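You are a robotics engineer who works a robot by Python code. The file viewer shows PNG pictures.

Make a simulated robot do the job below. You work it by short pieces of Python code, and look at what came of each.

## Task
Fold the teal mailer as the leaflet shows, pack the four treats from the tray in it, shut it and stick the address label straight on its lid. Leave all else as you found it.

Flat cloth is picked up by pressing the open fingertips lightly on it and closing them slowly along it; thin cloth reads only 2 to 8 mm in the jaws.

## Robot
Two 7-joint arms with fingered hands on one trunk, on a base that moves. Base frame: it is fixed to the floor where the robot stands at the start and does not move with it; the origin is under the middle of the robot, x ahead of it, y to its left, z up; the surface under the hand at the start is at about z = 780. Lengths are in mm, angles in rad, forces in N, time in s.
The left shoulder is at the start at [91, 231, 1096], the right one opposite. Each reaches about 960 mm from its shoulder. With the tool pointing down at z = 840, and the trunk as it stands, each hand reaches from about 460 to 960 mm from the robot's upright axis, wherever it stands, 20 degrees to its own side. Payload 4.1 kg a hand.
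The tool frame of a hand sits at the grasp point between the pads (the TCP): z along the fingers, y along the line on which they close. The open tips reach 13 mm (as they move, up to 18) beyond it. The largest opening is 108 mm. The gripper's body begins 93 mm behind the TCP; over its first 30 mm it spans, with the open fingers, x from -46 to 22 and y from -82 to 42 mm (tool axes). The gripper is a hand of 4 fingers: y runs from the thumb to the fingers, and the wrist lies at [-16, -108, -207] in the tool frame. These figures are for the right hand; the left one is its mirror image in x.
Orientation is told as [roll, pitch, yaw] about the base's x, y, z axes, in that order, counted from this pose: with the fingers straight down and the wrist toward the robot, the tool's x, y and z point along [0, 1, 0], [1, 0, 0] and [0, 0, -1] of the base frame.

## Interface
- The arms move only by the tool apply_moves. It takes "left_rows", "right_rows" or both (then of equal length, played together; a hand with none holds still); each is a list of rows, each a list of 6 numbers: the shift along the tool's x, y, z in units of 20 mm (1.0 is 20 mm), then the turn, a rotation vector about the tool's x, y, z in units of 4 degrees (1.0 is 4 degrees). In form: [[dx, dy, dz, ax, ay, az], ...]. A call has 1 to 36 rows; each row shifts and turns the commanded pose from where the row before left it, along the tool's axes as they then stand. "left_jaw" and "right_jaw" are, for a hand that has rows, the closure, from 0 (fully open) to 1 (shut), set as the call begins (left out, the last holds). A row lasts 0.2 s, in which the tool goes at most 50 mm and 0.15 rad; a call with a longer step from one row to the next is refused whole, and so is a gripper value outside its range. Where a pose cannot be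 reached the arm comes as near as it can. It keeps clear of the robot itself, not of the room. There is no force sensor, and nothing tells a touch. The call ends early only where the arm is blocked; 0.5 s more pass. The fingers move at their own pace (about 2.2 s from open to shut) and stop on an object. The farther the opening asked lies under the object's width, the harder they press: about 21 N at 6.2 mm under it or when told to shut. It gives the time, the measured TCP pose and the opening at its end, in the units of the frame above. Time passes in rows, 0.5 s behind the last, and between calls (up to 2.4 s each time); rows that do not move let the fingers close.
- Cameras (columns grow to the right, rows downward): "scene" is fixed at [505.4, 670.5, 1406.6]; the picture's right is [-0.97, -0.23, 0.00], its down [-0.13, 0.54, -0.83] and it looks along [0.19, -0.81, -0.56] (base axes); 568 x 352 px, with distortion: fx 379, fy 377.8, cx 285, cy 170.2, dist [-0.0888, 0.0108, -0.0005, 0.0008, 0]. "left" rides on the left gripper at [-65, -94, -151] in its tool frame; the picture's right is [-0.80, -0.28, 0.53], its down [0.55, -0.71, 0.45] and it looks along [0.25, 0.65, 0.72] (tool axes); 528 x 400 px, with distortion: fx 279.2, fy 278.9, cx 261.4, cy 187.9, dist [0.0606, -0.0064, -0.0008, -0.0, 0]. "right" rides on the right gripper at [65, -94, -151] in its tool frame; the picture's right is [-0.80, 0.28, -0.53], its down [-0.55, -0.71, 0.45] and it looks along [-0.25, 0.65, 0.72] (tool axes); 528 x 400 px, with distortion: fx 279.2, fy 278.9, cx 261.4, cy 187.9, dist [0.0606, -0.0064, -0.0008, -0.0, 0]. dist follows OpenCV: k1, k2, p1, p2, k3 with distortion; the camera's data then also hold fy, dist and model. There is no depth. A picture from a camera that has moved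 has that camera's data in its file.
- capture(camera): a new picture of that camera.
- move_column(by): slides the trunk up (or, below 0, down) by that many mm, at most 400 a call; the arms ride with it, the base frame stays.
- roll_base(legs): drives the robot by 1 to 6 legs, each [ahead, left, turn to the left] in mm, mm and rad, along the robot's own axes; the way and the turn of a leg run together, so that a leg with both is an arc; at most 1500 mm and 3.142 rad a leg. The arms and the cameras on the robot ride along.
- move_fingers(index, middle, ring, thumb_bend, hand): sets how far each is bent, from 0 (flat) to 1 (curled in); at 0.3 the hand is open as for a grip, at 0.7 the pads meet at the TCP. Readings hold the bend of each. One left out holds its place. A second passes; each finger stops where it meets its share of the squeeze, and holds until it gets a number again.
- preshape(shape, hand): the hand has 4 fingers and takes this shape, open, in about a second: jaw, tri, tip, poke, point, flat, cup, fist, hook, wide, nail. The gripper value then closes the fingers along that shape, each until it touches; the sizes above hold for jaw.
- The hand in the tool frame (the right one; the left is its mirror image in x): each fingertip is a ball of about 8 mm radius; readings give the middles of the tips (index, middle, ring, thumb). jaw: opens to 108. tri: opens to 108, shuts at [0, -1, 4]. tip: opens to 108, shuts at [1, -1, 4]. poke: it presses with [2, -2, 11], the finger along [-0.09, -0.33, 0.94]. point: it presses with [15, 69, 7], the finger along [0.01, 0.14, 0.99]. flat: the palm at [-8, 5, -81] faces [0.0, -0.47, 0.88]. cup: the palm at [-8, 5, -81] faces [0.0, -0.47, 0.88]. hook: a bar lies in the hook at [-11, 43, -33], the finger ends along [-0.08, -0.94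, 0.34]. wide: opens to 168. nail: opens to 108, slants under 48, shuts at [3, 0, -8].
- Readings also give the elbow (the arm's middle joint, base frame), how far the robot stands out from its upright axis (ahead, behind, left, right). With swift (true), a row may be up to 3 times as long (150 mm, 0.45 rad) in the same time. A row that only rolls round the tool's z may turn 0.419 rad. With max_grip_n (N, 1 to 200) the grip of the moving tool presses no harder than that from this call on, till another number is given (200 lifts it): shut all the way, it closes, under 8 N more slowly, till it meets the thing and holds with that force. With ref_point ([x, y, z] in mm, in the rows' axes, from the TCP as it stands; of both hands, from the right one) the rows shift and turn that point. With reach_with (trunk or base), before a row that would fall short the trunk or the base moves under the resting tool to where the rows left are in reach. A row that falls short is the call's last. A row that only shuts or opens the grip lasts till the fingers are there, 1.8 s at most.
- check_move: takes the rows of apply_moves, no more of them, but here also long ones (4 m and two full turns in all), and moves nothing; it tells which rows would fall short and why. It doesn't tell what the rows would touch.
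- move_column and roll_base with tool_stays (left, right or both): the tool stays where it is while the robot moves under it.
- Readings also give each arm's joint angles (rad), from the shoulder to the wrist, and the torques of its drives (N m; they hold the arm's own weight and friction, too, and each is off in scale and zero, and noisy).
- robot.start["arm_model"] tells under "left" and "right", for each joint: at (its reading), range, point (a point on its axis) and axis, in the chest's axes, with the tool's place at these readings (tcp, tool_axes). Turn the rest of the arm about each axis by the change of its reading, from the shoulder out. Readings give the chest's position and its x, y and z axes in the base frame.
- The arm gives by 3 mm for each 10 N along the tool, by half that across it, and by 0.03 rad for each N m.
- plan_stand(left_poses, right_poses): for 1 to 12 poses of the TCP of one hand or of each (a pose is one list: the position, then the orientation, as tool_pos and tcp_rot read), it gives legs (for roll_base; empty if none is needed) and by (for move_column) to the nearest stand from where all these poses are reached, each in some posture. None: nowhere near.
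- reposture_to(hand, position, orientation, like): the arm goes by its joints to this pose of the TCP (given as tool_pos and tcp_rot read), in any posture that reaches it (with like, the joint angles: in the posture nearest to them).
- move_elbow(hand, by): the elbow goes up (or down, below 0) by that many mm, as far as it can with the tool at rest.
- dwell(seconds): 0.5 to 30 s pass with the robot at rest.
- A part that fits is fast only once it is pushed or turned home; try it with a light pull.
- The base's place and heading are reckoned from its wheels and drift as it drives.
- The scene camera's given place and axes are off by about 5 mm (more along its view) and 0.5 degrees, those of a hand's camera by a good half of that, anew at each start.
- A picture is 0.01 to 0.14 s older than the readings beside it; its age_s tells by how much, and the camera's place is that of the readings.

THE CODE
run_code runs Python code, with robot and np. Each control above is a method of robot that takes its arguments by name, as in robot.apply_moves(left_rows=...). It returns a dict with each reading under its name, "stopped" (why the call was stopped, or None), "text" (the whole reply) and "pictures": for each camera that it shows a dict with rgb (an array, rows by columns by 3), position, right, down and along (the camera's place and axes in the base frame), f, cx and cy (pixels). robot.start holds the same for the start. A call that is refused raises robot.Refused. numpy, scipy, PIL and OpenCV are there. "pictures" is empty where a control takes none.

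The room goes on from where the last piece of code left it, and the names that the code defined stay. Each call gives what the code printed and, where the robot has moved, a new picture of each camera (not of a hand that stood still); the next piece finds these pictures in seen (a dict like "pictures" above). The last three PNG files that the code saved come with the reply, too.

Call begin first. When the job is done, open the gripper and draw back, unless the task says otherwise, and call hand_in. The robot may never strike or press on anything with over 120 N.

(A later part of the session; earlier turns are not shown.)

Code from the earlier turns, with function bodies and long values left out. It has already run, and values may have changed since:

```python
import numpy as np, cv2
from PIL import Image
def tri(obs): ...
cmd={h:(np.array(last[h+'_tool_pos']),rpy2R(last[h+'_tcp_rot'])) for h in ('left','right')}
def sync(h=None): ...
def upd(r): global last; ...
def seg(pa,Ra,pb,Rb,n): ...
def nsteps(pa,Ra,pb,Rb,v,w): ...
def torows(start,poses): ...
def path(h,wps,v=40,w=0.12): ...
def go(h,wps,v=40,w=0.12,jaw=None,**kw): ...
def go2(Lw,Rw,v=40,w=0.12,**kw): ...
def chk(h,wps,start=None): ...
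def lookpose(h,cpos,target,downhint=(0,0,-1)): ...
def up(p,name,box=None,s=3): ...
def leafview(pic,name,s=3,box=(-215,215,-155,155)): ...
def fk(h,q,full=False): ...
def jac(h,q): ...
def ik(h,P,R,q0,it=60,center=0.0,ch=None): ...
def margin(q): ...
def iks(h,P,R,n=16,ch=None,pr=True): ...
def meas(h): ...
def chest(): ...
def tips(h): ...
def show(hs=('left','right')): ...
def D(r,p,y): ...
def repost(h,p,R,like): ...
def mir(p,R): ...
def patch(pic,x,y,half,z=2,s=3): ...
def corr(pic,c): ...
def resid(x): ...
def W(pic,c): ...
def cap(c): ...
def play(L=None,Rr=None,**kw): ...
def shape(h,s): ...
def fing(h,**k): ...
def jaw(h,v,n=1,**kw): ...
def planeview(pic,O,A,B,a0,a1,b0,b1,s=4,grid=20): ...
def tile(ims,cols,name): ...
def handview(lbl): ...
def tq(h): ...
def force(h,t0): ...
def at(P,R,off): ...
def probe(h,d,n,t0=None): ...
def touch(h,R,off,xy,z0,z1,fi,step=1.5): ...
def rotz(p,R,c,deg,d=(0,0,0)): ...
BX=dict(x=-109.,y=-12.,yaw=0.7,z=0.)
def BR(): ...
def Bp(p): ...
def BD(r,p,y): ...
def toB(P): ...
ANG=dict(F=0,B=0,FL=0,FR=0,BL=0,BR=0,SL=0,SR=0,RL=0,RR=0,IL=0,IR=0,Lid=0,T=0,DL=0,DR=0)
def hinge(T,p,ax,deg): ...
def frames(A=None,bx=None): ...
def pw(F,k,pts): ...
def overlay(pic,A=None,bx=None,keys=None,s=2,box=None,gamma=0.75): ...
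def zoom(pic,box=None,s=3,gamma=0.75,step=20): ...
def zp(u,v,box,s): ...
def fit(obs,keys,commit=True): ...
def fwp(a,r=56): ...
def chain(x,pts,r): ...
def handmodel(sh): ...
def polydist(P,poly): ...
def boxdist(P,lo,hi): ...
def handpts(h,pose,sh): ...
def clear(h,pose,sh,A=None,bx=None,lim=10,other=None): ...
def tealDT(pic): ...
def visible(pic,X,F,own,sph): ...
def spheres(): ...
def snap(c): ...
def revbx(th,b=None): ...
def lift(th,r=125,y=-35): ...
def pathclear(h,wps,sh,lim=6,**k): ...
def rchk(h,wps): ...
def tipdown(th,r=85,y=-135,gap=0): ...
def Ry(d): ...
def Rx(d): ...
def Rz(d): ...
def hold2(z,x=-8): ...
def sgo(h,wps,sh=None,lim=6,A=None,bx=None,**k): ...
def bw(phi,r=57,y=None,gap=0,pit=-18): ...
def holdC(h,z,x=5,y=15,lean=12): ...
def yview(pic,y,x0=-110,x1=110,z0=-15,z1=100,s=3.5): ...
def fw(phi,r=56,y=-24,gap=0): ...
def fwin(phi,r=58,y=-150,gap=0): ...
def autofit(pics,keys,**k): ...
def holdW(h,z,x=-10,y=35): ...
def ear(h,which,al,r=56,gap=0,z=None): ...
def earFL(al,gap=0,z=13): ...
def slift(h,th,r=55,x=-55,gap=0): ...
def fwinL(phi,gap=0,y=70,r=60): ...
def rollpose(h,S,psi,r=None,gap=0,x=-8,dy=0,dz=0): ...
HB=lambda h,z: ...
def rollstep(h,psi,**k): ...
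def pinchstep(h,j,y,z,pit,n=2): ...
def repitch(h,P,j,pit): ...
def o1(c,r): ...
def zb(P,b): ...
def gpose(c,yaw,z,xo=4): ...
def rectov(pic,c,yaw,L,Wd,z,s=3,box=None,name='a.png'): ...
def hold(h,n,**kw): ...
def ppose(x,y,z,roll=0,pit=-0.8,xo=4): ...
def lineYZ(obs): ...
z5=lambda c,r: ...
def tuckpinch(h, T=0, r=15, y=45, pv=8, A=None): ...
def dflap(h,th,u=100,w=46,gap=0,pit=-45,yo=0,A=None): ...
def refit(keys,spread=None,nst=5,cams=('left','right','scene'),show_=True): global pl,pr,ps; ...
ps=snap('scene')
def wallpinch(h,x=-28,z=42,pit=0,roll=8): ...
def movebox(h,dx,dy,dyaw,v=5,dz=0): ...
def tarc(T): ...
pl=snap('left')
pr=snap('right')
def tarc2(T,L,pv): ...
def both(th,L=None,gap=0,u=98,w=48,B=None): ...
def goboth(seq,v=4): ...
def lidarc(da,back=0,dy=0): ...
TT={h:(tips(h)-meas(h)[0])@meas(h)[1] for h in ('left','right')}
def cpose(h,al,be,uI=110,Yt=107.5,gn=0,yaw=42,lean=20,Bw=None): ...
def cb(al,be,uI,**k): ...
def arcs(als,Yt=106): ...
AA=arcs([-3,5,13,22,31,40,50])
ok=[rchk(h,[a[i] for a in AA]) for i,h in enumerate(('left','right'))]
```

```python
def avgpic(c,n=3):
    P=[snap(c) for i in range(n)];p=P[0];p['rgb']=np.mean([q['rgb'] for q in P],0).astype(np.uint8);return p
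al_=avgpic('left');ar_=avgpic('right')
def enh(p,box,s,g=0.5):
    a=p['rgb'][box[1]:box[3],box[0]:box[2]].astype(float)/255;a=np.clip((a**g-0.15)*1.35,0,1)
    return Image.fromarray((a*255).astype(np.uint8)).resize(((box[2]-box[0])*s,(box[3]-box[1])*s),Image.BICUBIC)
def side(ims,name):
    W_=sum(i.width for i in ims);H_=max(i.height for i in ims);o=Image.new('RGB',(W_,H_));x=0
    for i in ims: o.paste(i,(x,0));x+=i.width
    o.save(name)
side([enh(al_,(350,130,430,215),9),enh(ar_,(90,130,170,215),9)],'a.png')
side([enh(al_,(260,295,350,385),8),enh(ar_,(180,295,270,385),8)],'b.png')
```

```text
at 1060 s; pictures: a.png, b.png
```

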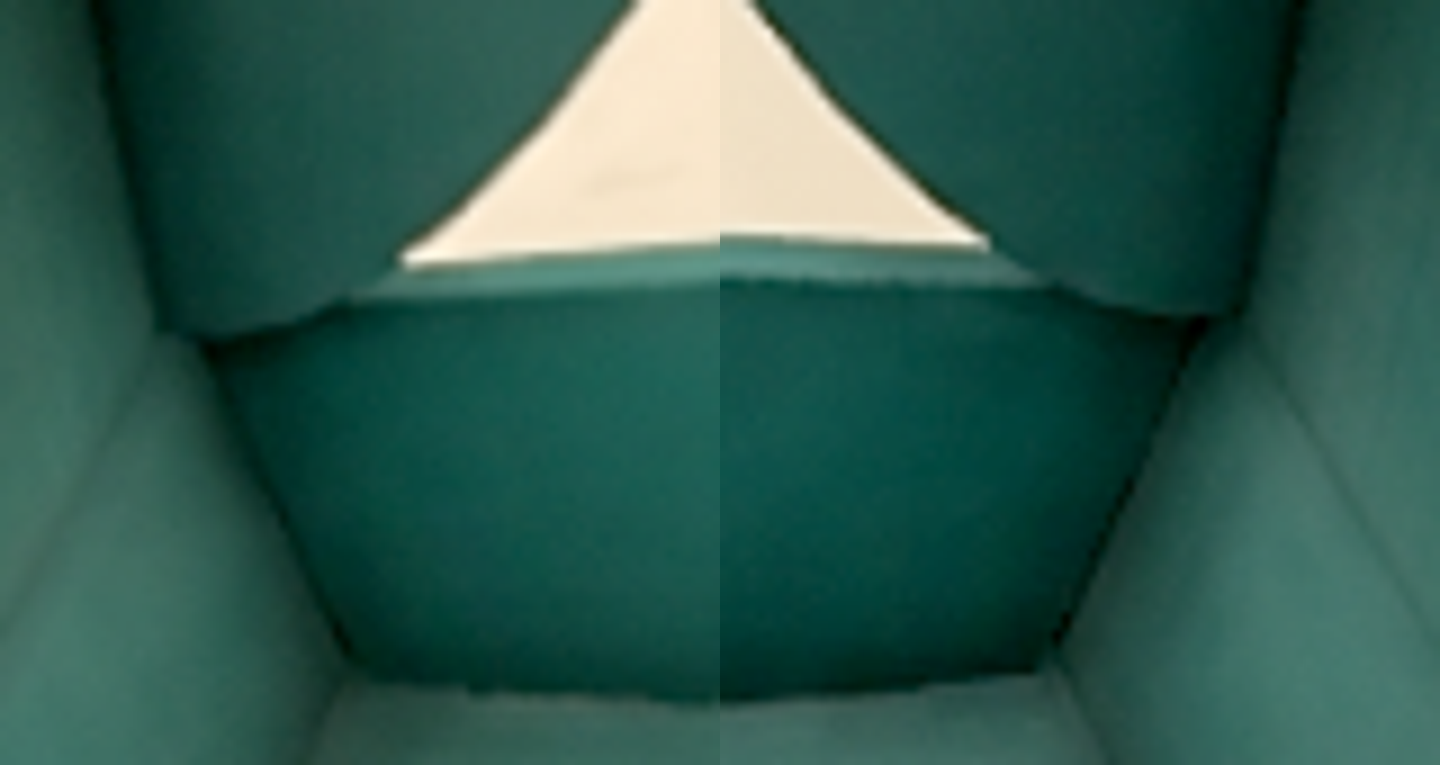

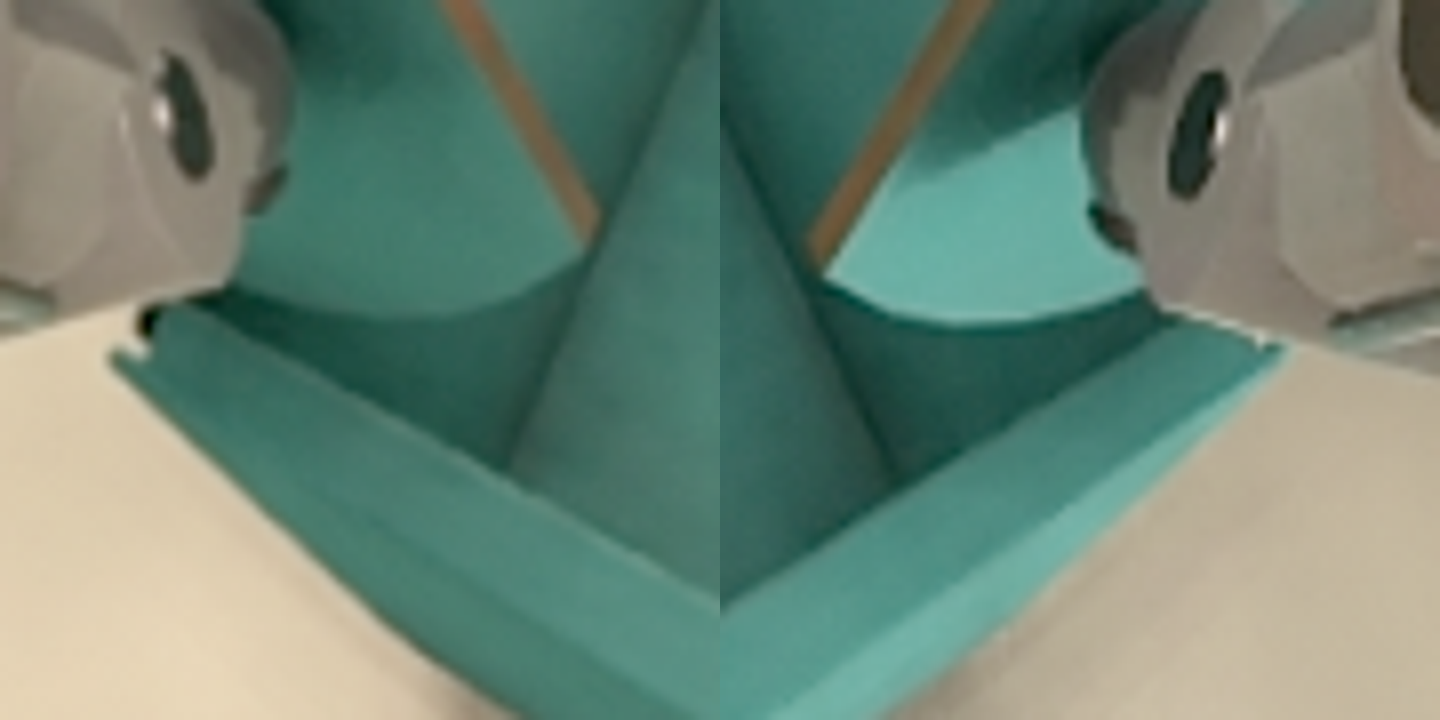

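```python
BX.update(x=-101.3,y=-14.5,yaw=2.2,pitch=0);ANG.update(Lid=12,B=89,T=66,DL=97,DR=97)
def dpose(h,al,be,uI=149,nI=4,Yt=106,yaw=45,pit=-39,Bw=89.3,ref=None):
    s=1 if h=='left' else -1
    F=frames({'B':Bw,'Lid':al+90-Bw},dict(x=0,y=0,yaw=0,z=0))
    I=pw(F,'Lid',[(143+uI,0,nI)])[0]
    R=Ry(-be)@D(0,pit,-s*yaw)
    P=I-R@TT[h][0];P[1]=s*Yt-(R@TT[h][3])[1]
    th=(P+R@TT[h][3]-F['Lid'][:3,3])@F['Lid'][:3,:3]
    return (Bp(P),BR()@R),(round(th[0]-143),round(th[2])),{'B':Bw,'Lid':al+90-Bw}
F=frames()
for h in ('left','right'): print(h,((tips(h)-F['Lid'][:3,3])@F['Lid'][:3,:3]-[143,0,0]).round(1).tolist())
STEPS=[dict(al=11,be=6,uI=128,nI=-10,pit=-25),dict(al=11,be=8,uI=146,nI=-10,pit=-35),dict(al=10,be=10,uI=151,nI=-3,pit=-39),dict(al=10,be=10,uI=150.5,nI=4,pit=-39),dict(al=22,be=18,uI=148.5),dict(al=34,be=26,uI=148.5),dict(al=46,be=34,uI=148.5)]
for k in STEPS:
    Pl,t,A=dpose('left',**k);Pr,_,_=dpose('right',**k)
    print(k,Pl[0].round(),t,clear('left',Pl,0.42,A=A,lim=8,other=(Pr,0.42)))
for h in ('left','right'): print(rchk(h,[dpose(h,**k)[0] for k in STEPS]))
```

```text
left [[104.2, 47.0, -5.5], [98.5, 61.6, -17.7], [99.9, 73.8, -30.5], [87.1, 107.3, 42.5]]
right [[102.9, -48.4, -7.1], [97.6, -61.0, -18.7], [97.7, -75.2, -30.3], [83.6, -105.4, 43.7]]
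{'al': 11, 'be': 6, 'uI': 128, 'nI': -10, 'pit': -25} [-66.  65. 187.] (100, 35) index/Lid:-5 index/T:-5 thumb/DL:-3
{'al': 11, 'be': 8, 'uI': 146, 'nI': -10, 'pit': -35} [-66.  68. 198.] (105, 30) thumb/DL:-4 index/Lid:3 index/T:3
{'al': 10, 'be': 10, 'uI': 151, 'nI': -3, 'pit': -39} [-69.  69. 199.] (103, 32) thumb/DL:-3 index/Lid:4 index/T:4
{'al': 10, 'be': 10, 'uI': 150.5, 'nI': 4, 'pit': -39} [-76.  69. 198.] (103, 39) thumb/DL:-2 index/T:0 index/Lid:5 middle/Lid:6 middle/T:6
{'al': 22, 'be': 18, 'uI': 148.5} [-102.   68.  185.] (103, 42) thumb/DL:-2 index/T:-1 index/Lid:3 middle/Lid:4 middle/T:4
{'al': 34, 'be': 26, 'uI': 148.5} [-126.   67.  168.] (106, 46) thumb/DL:-2 index/T:-1 index/Lid:3 middle/Lid:3 middle/T:3
{'al': 46, 'be': 34, 'uI': 148.5} [-145.   66.  147.] (109, 48) index/T:-1 thumb/DL:-1 index/Lid:3 middle/Lid:3 middle/T:3
every row is in reach
True
every row is in reach
True
at 1060 s; pictures: scene
```

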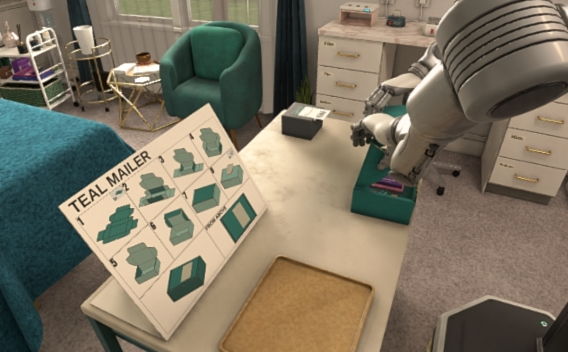

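```python
def db(**k): return dpose('left',**k)[0],dpose('right',**k)[0]
goboth([db(al=11,be=7,uI=126,nI=-11,pit=-25,Yt=107),db(al=11,be=9,uI=147,nI=-10,pit=-35,Yt=107.5),db(al=10,be=10,uI=153,nI=-2,pit=-39,Yt=107),db(al=10,be=10,uI=151,nI=5,pit=-39,Yt=106.5)],v=3)
ANG['Lid']=10
refit(['x','y','Lid','DL','DR'],nst=4,spread=dict(x=3,y=1.5,DL=3,DR=3,Lid=3))
F=frames()
for h in ('left','right'): print(h,((tips(h)-F['Lid'][:3,3])@F['Lid'][:3,:3]-[143,0,0]).round(1).tolist())
```

```text
{'x': -123.6, 'y': -17.6, 'Lid': 1.9, 'DL': 96.7, 'DR': 100.5} n 460 inl 0.26
left [[147.5, 57.6, 7.1], [148.0, 72.1, -6.5], [155.0, 85.3, -16.2], [95.8, 110.7, 31.7]]
right [[147.9, -54.0, 5.2], [148.9, -66.3, -7.9], [153.8, -80.9, -17.8], [93.9, -105.2, 31.3]]
at 1064 s; pictures: scene, right, left, a.png, b.png
```

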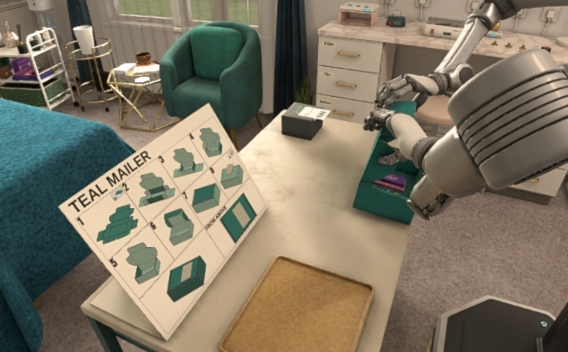

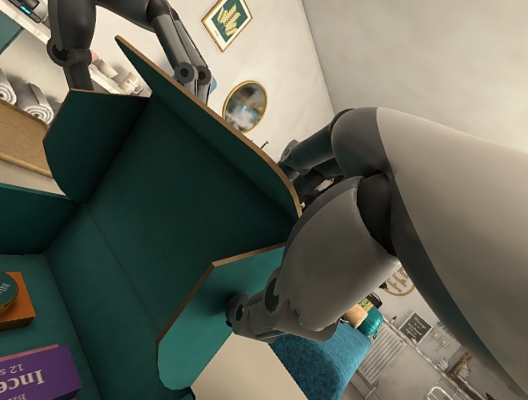

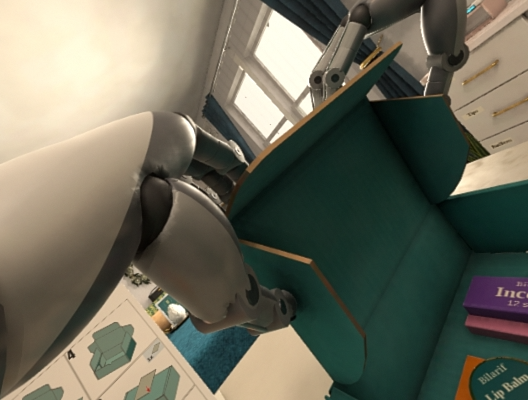

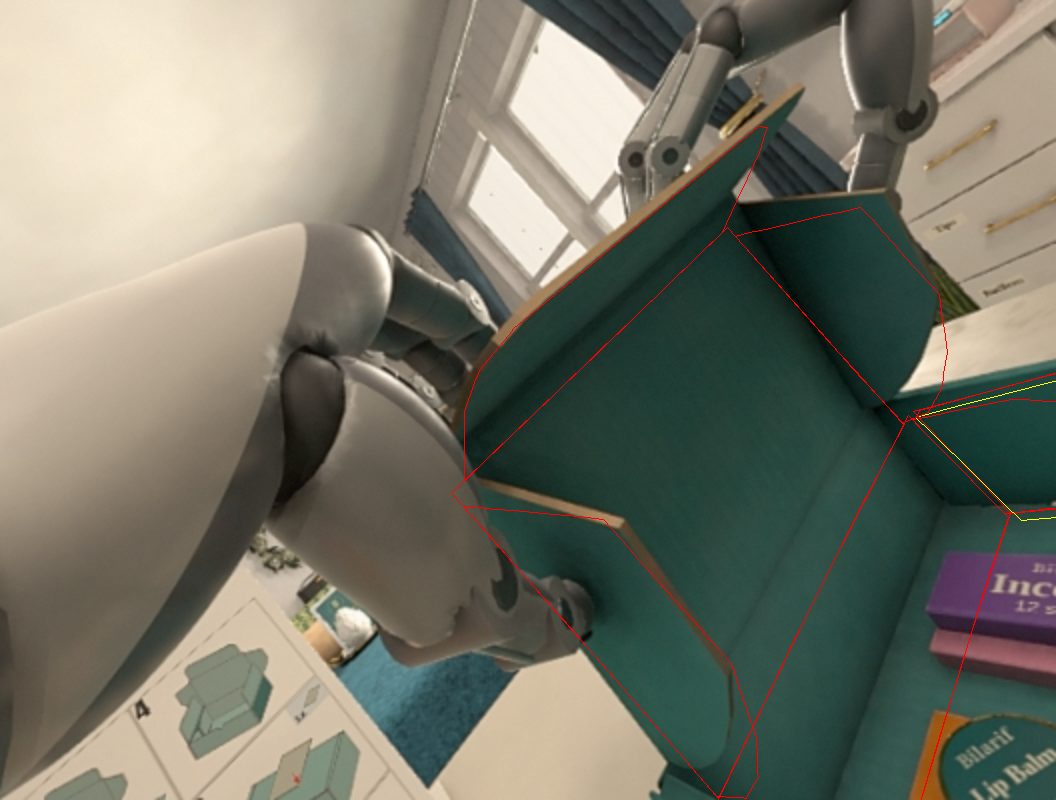

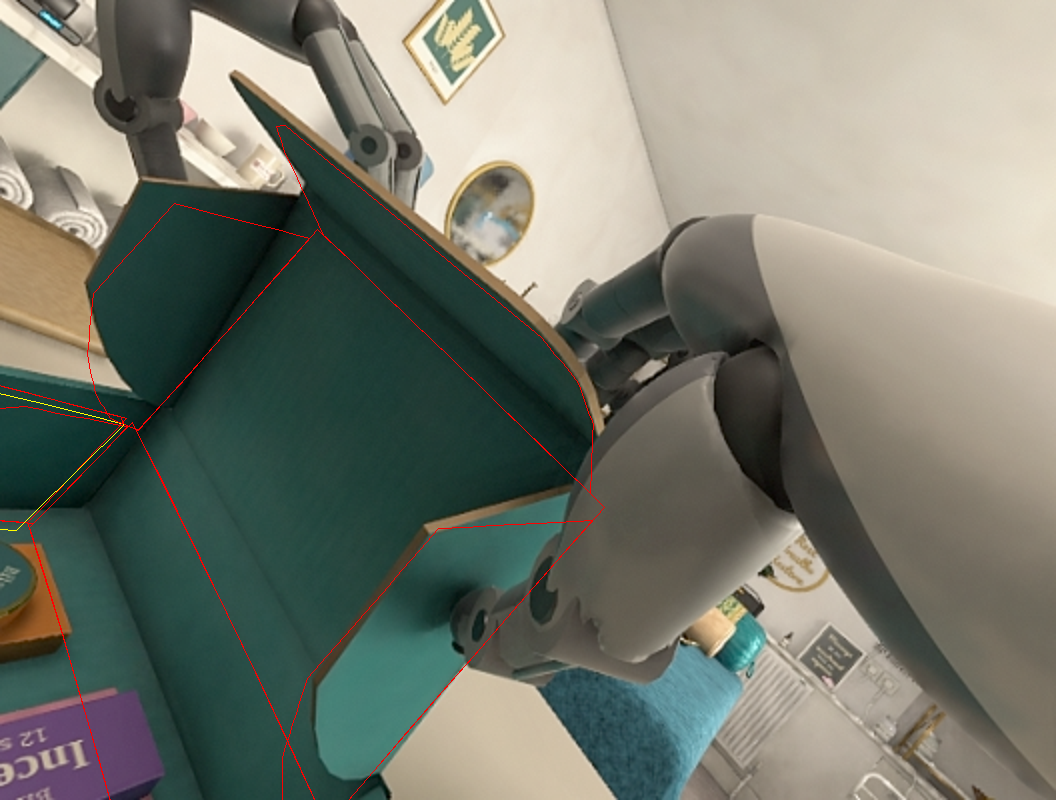

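```python
BX.update(x=-104,y=-14.5,yaw=2.2,pitch=-4.5,z=5.5);ANG.update(Lid=5,DL=97,DR=98,T=67)
autofit([pl,pr,ps],['x','y','z','yaw','pitch','Lid','DL','DR','T'],nst=6,spread=dict(x=3,y=1.5,z=2,yaw=1,Lid=3,DL=3,DR=3,T=3,pitch=2))
overlay(pl).save('a.png');overlay(pr).save('b.png');overlay(ps,s=4,box=(290,40,480,240)).save('c.png')
F=frames()
for h in ('left','right'): print(h,((tips(h)-F['Lid'][:3,3])@F['Lid'][:3,:3]-[143,0,0]).round(1).tolist())
```

```text
{'x': -99.9, 'y': -16.9, 'z': 1.7, 'yaw': 2.9, 'pitch': -11.4, 'Lid': 0.6, 'DL': 95.1, 'DR': 100.5, 'T': 68.0} n 547 inl 0.49
left [[133.5, 57.3, -8.6], [131.6, 71.7, -22.3], [136.8, 84.7, -33.2], [86.7, 110.7, 23.9]]
right [[133.8, -54.3, -9.3], [132.5, -66.7, -22.2], [135.7, -81.4, -32.6], [85.4, -105.2, 26.5]]
at 1064 s; pictures: a.png, b.png, c.png
```

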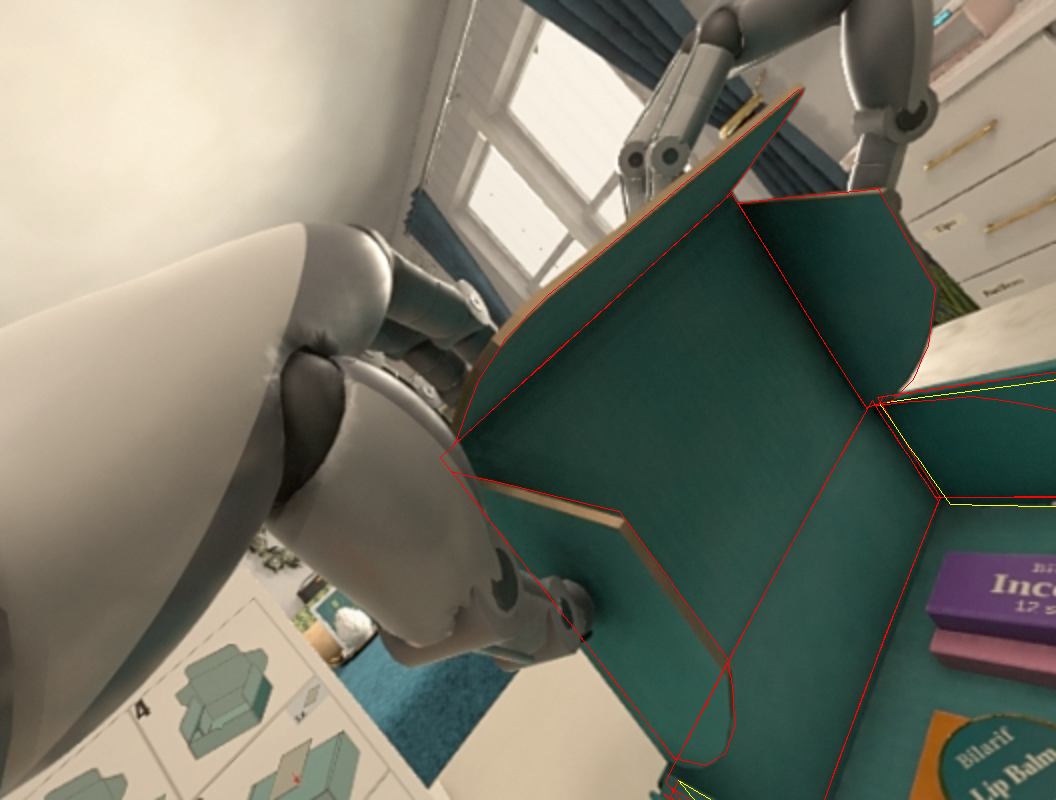

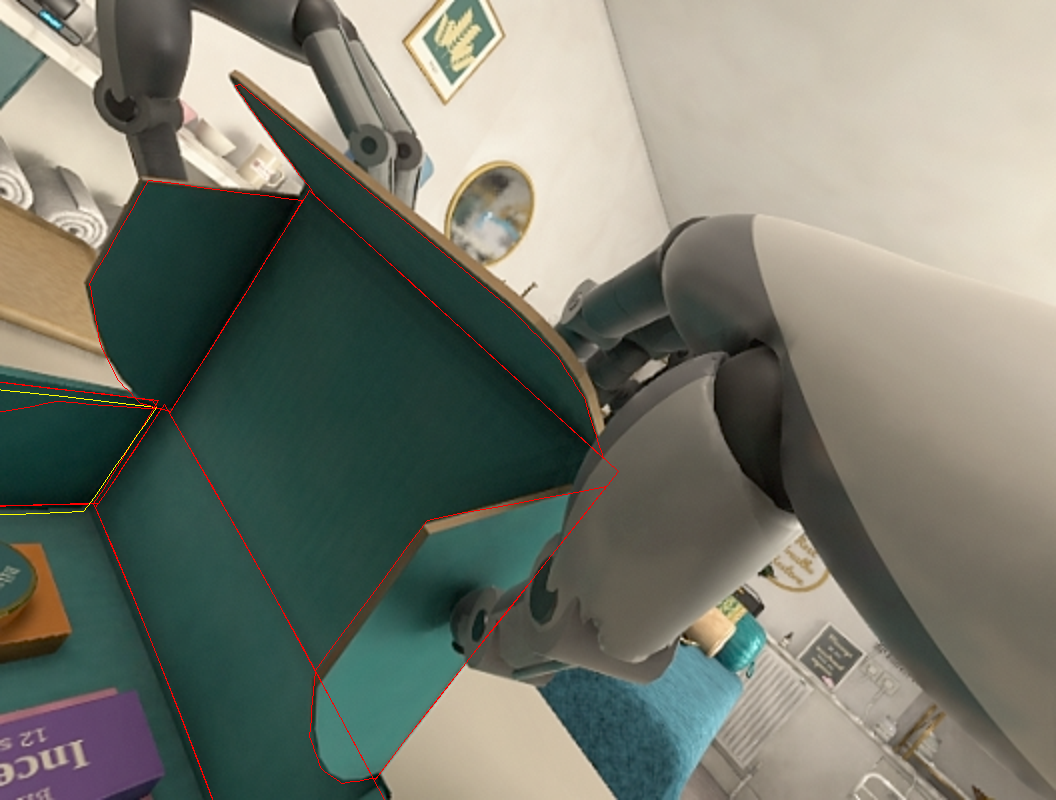

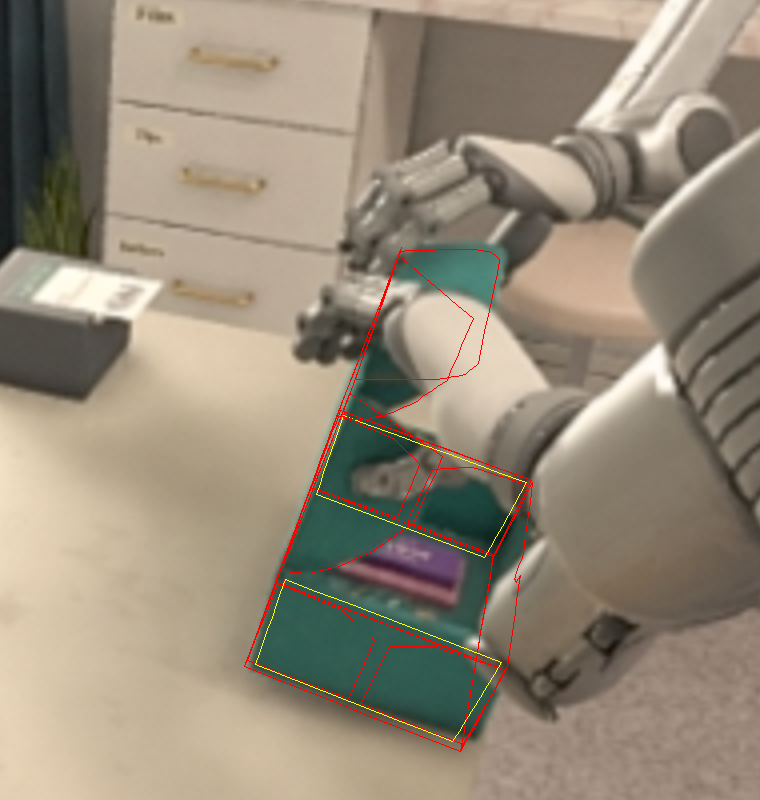

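```python
def shift2(d,v=3,out=0):
    go2([(cmd['left'][0]+d+np.array([0,out,0]),None)],[(cmd['right'][0]+d-np.array([0,out,0]),None)],v=v)
shift2(np.array([14,0,-12.]));shift2(np.array([16,0,-4.]));shift2(np.array([8,0,0.]),out=25,v=4);shift2(np.array([5,0,10.]),out=65,v=10)
BX.update(x=-101,y=-15,z=0,pitch=0,yaw=2.5);ANG.update(Lid=3,B=88,DL=68,DR=70,T=67)
refit(['x','y','yaw','Lid','T','DL','DR'],nst=5,spread=dict(T=3,Lid=3,DL=4,DR=4,x=5,y=2,yaw=1.5));overlay(ps,s=4,box=(290,40,480,240)).save('c.png')
```

```text
{'x': -103.0, 'y': -18.0, 'yaw': 2.4, 'Lid': 5.0, 'T': 66.5, 'DL': 75.5, 'DR': 76.2} n 379 inl 0.76
at 1071 s; pictures: scene, right, left, a.png, b.png, c.png
```

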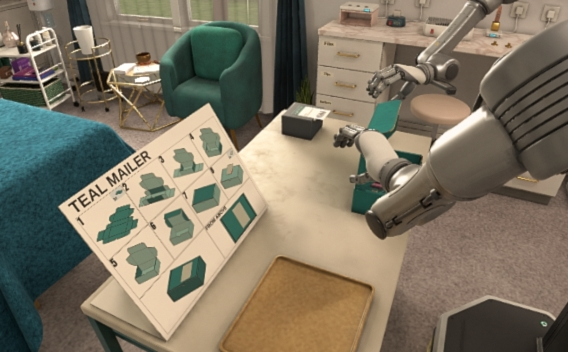

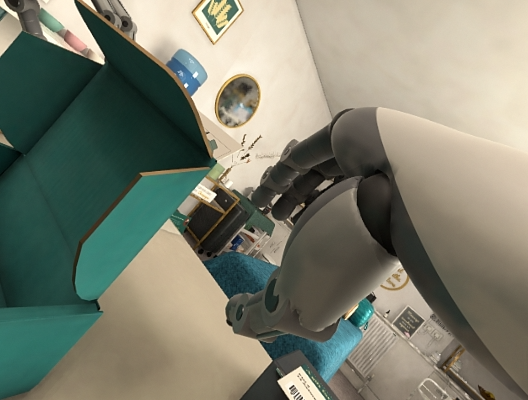

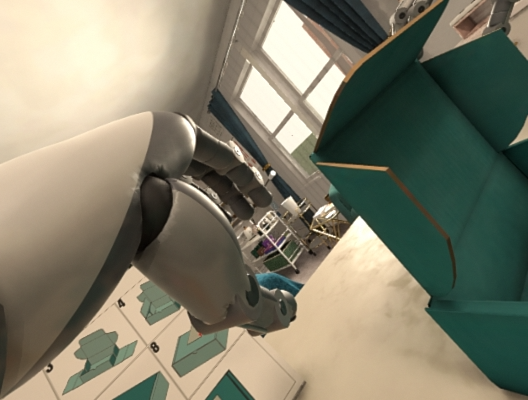

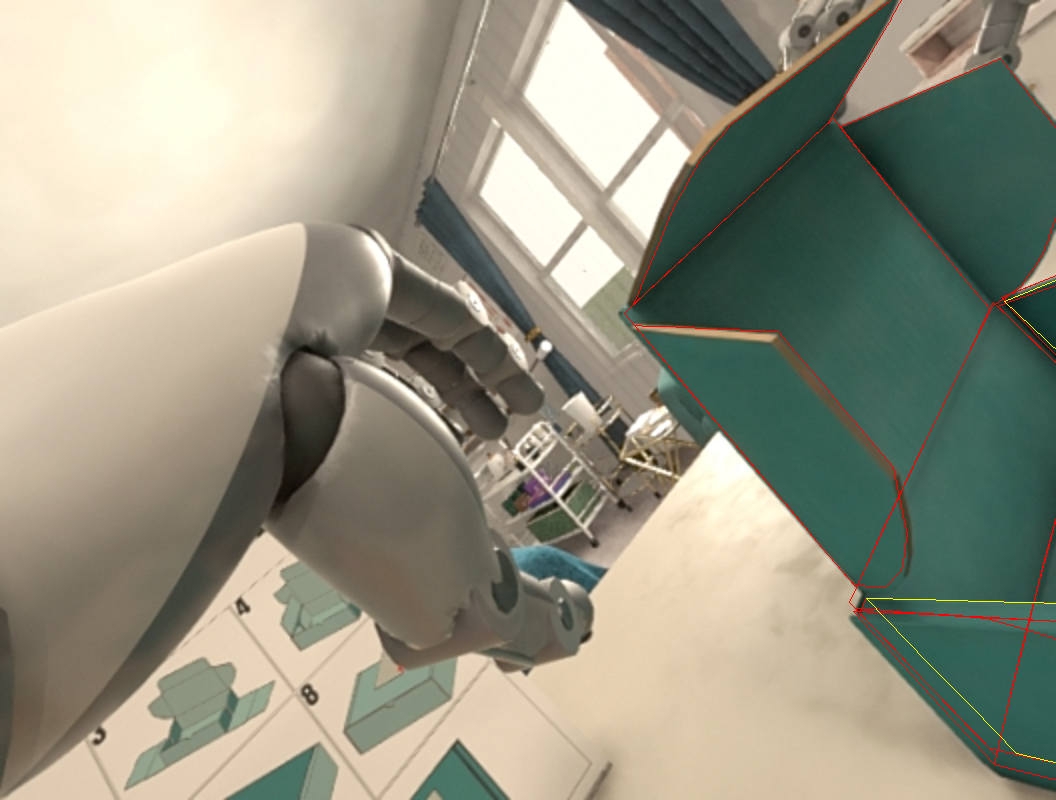

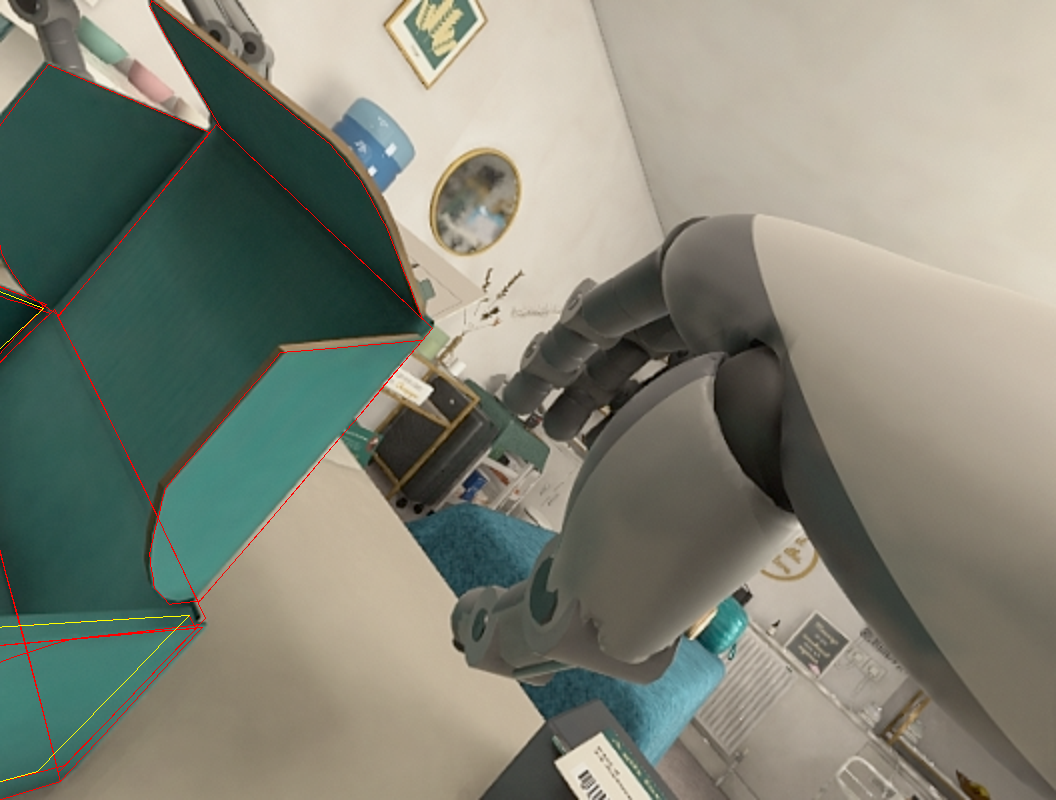

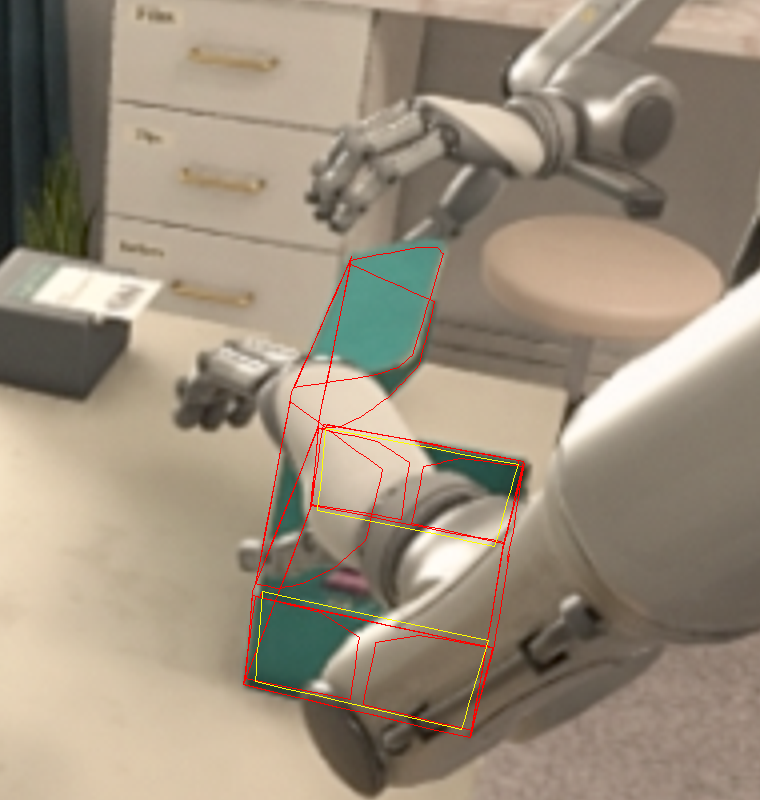

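```python
BX.update(y=-17)
al0=ANG['B']+ANG['Lid']-90;print(al0)
K=dict(al=al0,be=al0+3,nI=7,Bw=88)
print(dpose('left',uI=149,**K)[1],clear('left',dpose('left',uI=157,Yt=135,**K)[0],0.42,lim=10))
goboth([db(uI=160,Yt=195,**K),db(uI=157,Yt=132,**K)],v=8)
goboth([db(uI=156,Yt=118,**K),db(uI=155,Yt=107.5,**K),db(uI=151,Yt=107,**K)],v=3);ANG.update(DL=96,DR=96)
refit(['x','y','Lid','DL','DR'],nst=3,spread=dict(x=2,y=1.5,DL=3,DR=3,Lid=2))
F=frames()
for h in ('left','right'): print(h,((tips(h)-F['Lid'][:3,3])@F['Lid'][:3,:3]-[143,0,0]).round(1).tolist())
```

```text
2.956974276654506
(99, 40) index/T:5
{'x': -103.9, 'y': -17.7, 'Lid': 5.3, 'DL': 94.2, 'DR': 97.9} n 515 inl 0.43
left [[151.5, 56.0, 5.1], [150.4, 69.8, -7.3], [156.1, 83.0, -17.7], [101.1, 108.6, 37.9]]
right [[150.3, -54.3, 4.3], [150.0, -67.4, -8.6], [153.8, -82.1, -18.9], [99.4, -106.8, 37.0]]
at 1077 s; pictures: scene, right, left, a.png, b.png
```

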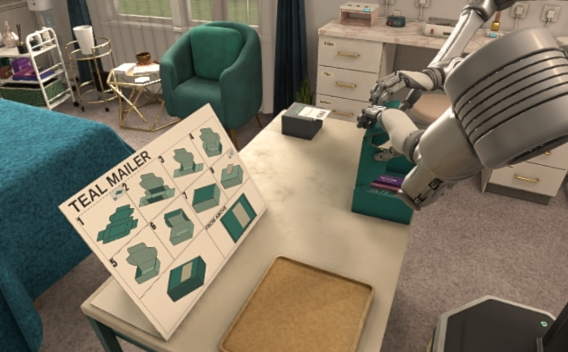

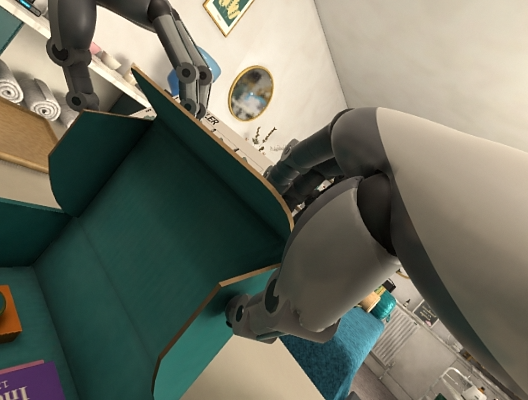

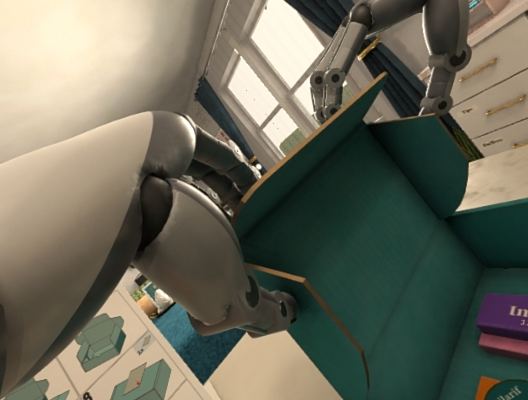

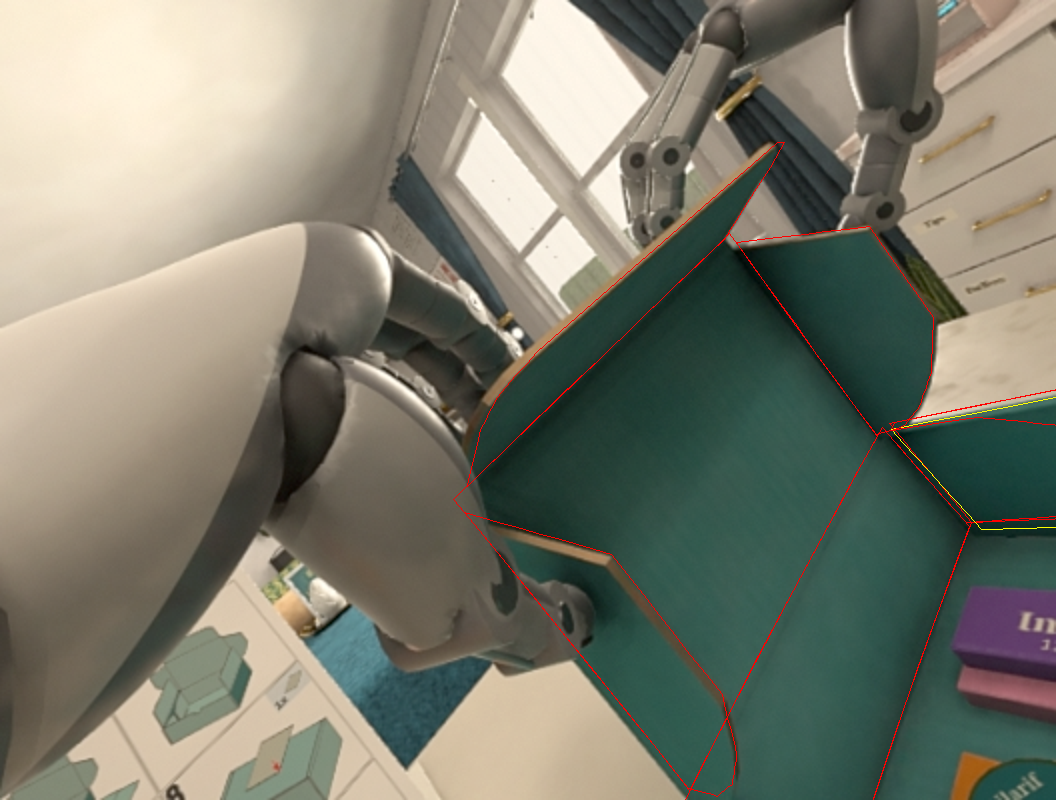

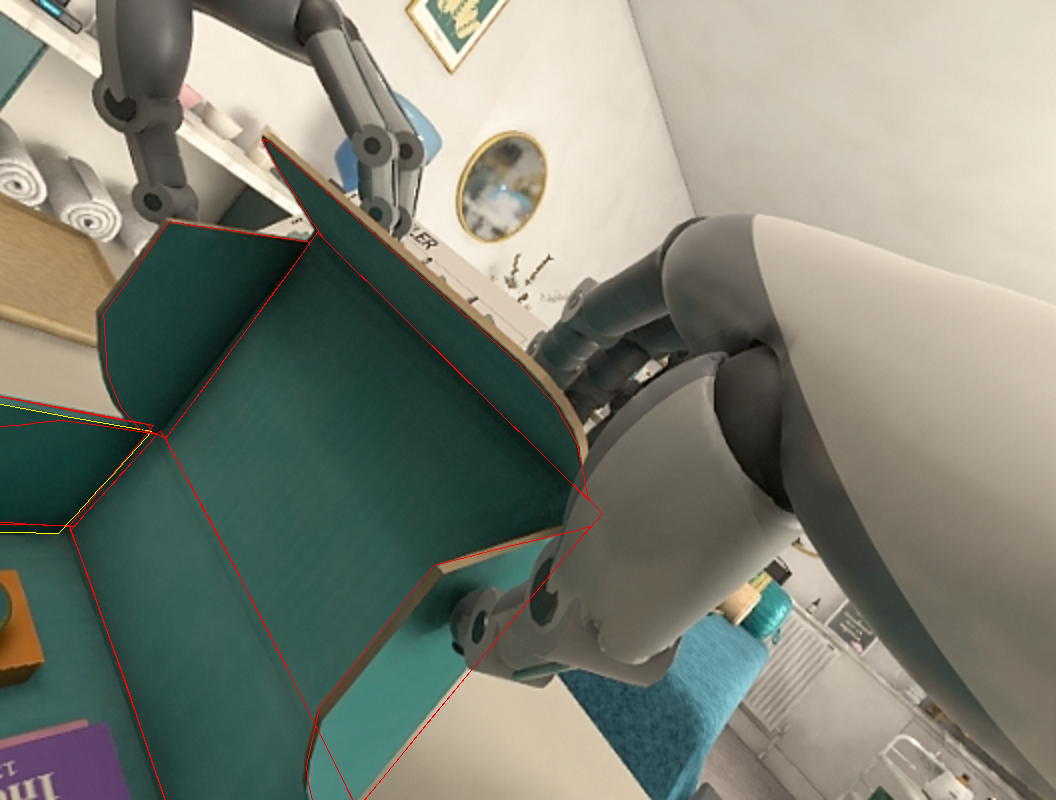

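```python
def darc(al,back=0.0,uI=146.5): 
    k=dict(al=al,be=np.interp(al,[3,22,46],[6,20,36]),uI=uI,nI=5.5,Bw=np.interp(al,[3,15],[88,89.5]),Yt=107)
    a,b=db(**k);d=np.array([back,0,0.]);return (a[0]+d,a[1]),(b[0]+d,b[1])
AA=[darc(3.3),darc(10,1),darc(16,2),darc(23,3),darc(31,4),darc(39,5),darc(47,6)]
ok=[rchk(h,[a[i] for a in AA]) for i,h in enumerate(('left','right'))]
assert all(ok)
goboth(AA[:4],v=3);ANG.update(Lid=22.5,B=89.5)
refit(['x','y','Lid','DL','DR','T'],nst=5,spread=dict(x=4,y=1.5,DL=3,DR=3,Lid=4,T=3));overlay(ps,s=4,box=(290,40,480,240)).save('c.png')
F=frames()
for h in ('left','right'): print(h,((tips(h)-F['Lid'][:3,3])@F['Lid'][:3,:3]-[143,0,0]).round(1).tolist())
```

```text
every row is in reach
every row is in reach
{'x': -105.2, 'y': -19.6, 'Lid': 20.9, 'DL': 93.9, 'DR': 98.6, 'T': 80.2} n 525 inl 0.56
left [[146.5, 56.0, 7.9], [144.5, 69.5, -3.9], [149.8, 82.7, -14.5], [97.4, 108.6, 42.2]]
right [[145.9, -51.2, 6.8], [143.5, -65.7, -5.4], [143.6, -82.5, -12.3], [95.1, -104.8, 42.1]]
at 1081 s; pictures: scene, right, left, a.png, b.png, c.png
```

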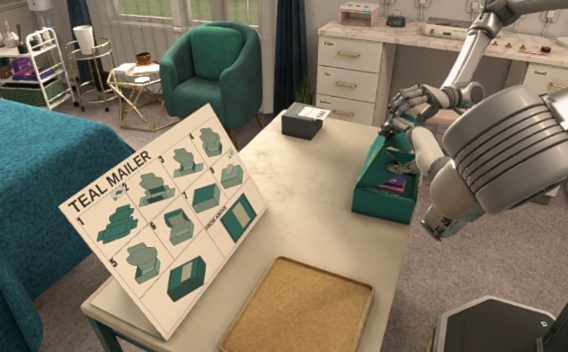

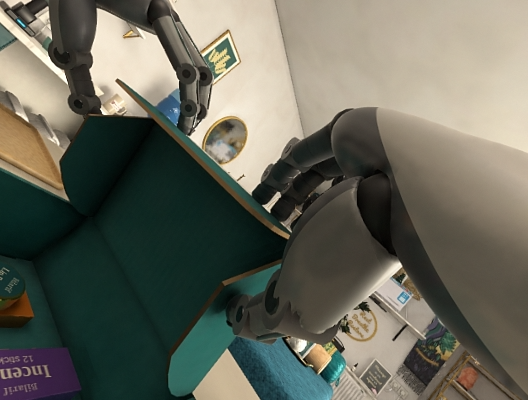

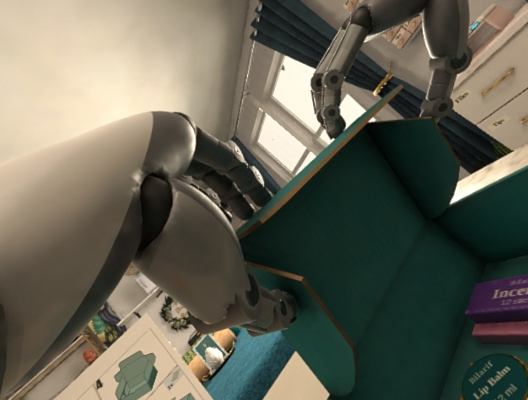

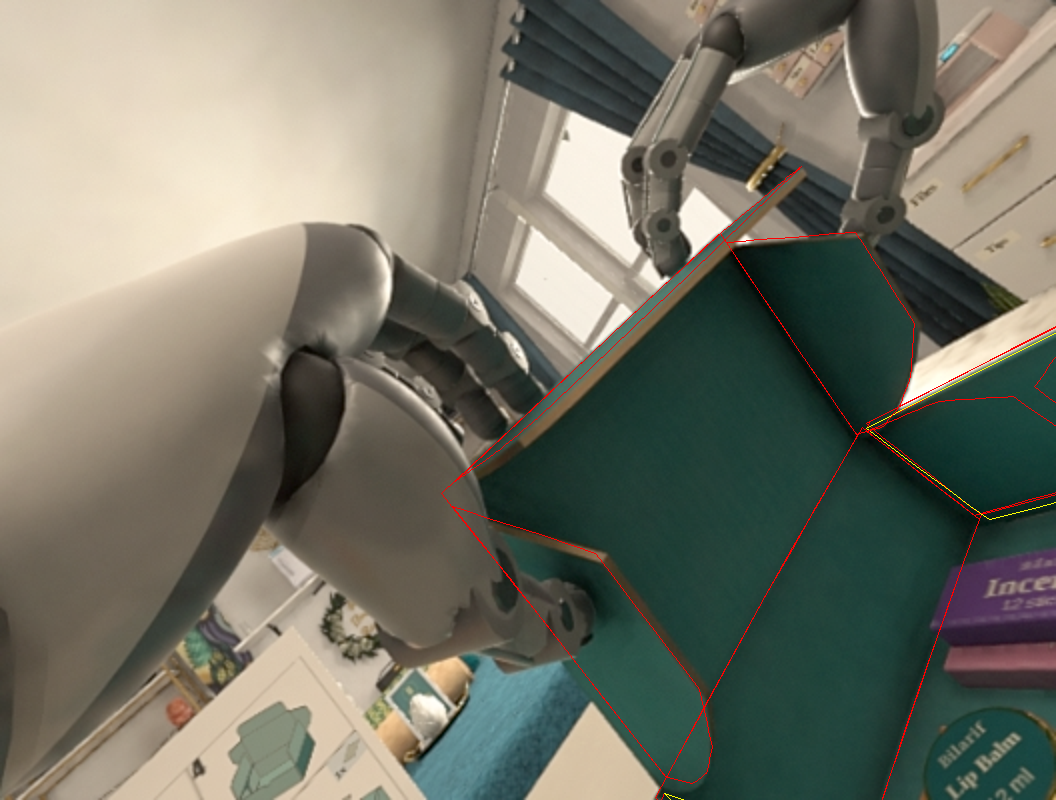

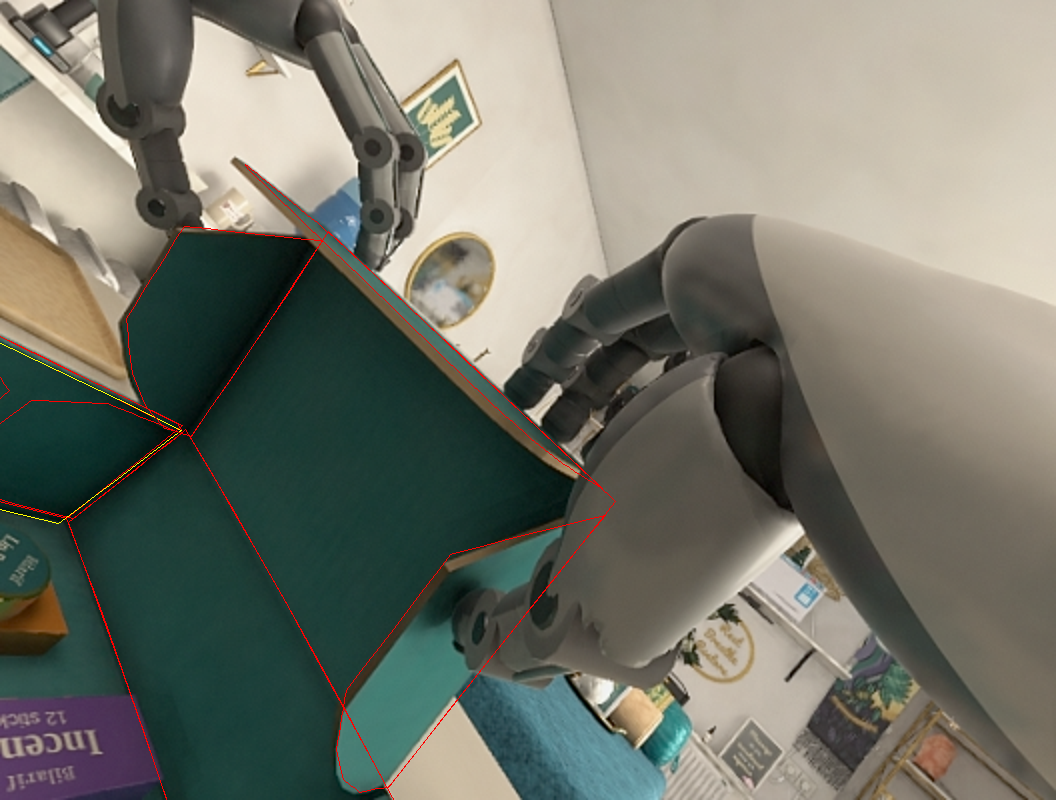

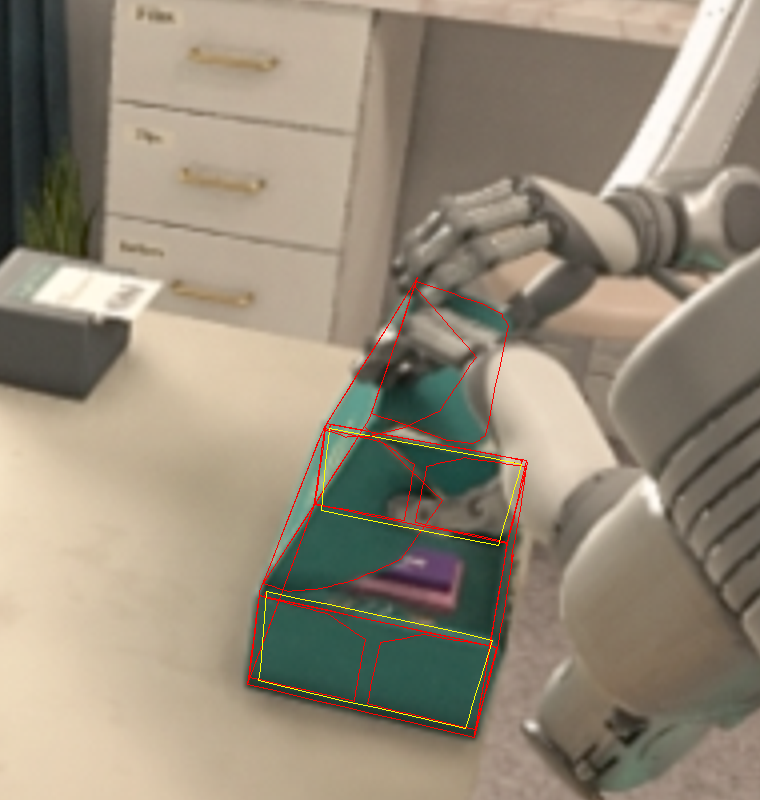

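```python
goboth(AA[4:],v=3);ANG.update(Lid=45,B=89.5)
refit(['x','y','Lid','DL','DR','T'],nst=5,spread=dict(x=4,y=1.5,DL=3,DR=3,Lid=4,T=4));overlay(ps,s=4,box=(290,40,480,240)).save('c.png')
F=frames()
for h in ('left','right'): print(h,((tips(h)-F['Lid'][:3,3])@F['Lid'][:3,:3]-[143,0,0]).round(1).tolist())
show()
```

```text
{'x': -97.1, 'y': -15.4, 'Lid': 48.5, 'DL': 97.2, 'DR': 94.4, 'T': 76.2} n 457 inl 0.44
left [[145.6, 52.9, 5.8], [142.3, 66.8, -7.8], [144.9, 80.5, -17.5], [106.7, 106.2, 49.2]]
right [[144.5, -54.8, 5.0], [140.8, -68.4, -7.0], [139.6, -85.2, -13.8], [103.6, -107.8, 49.5]]
left pos [-142.2   65.8  139.4] rpy [ 49.  -56.3 -80.2] err [ 0.4  1.8 -2.8] [ 0.1 -0.3  0. ] w 60.8 elb [-277.  452.  369.] q [ 0.89  0.79 -2.06  1.7  -1.53 -1.36  2.15]
right pos [-133.5 -101.5  138.7] rpy [-48.8 -56.2  84.7] err [ 2.   1.4 -3.5] [-0.1 -0.1 -0.2] w 62.2 elb [-325. -502.  371.] q [ 0.77  0.92 -1.81  1.66 -1.78 -1.13  2.34]
t 1085.7 stopped None
at 1086 s; pictures: scene, right, left, a.png, b.png, c.png
```

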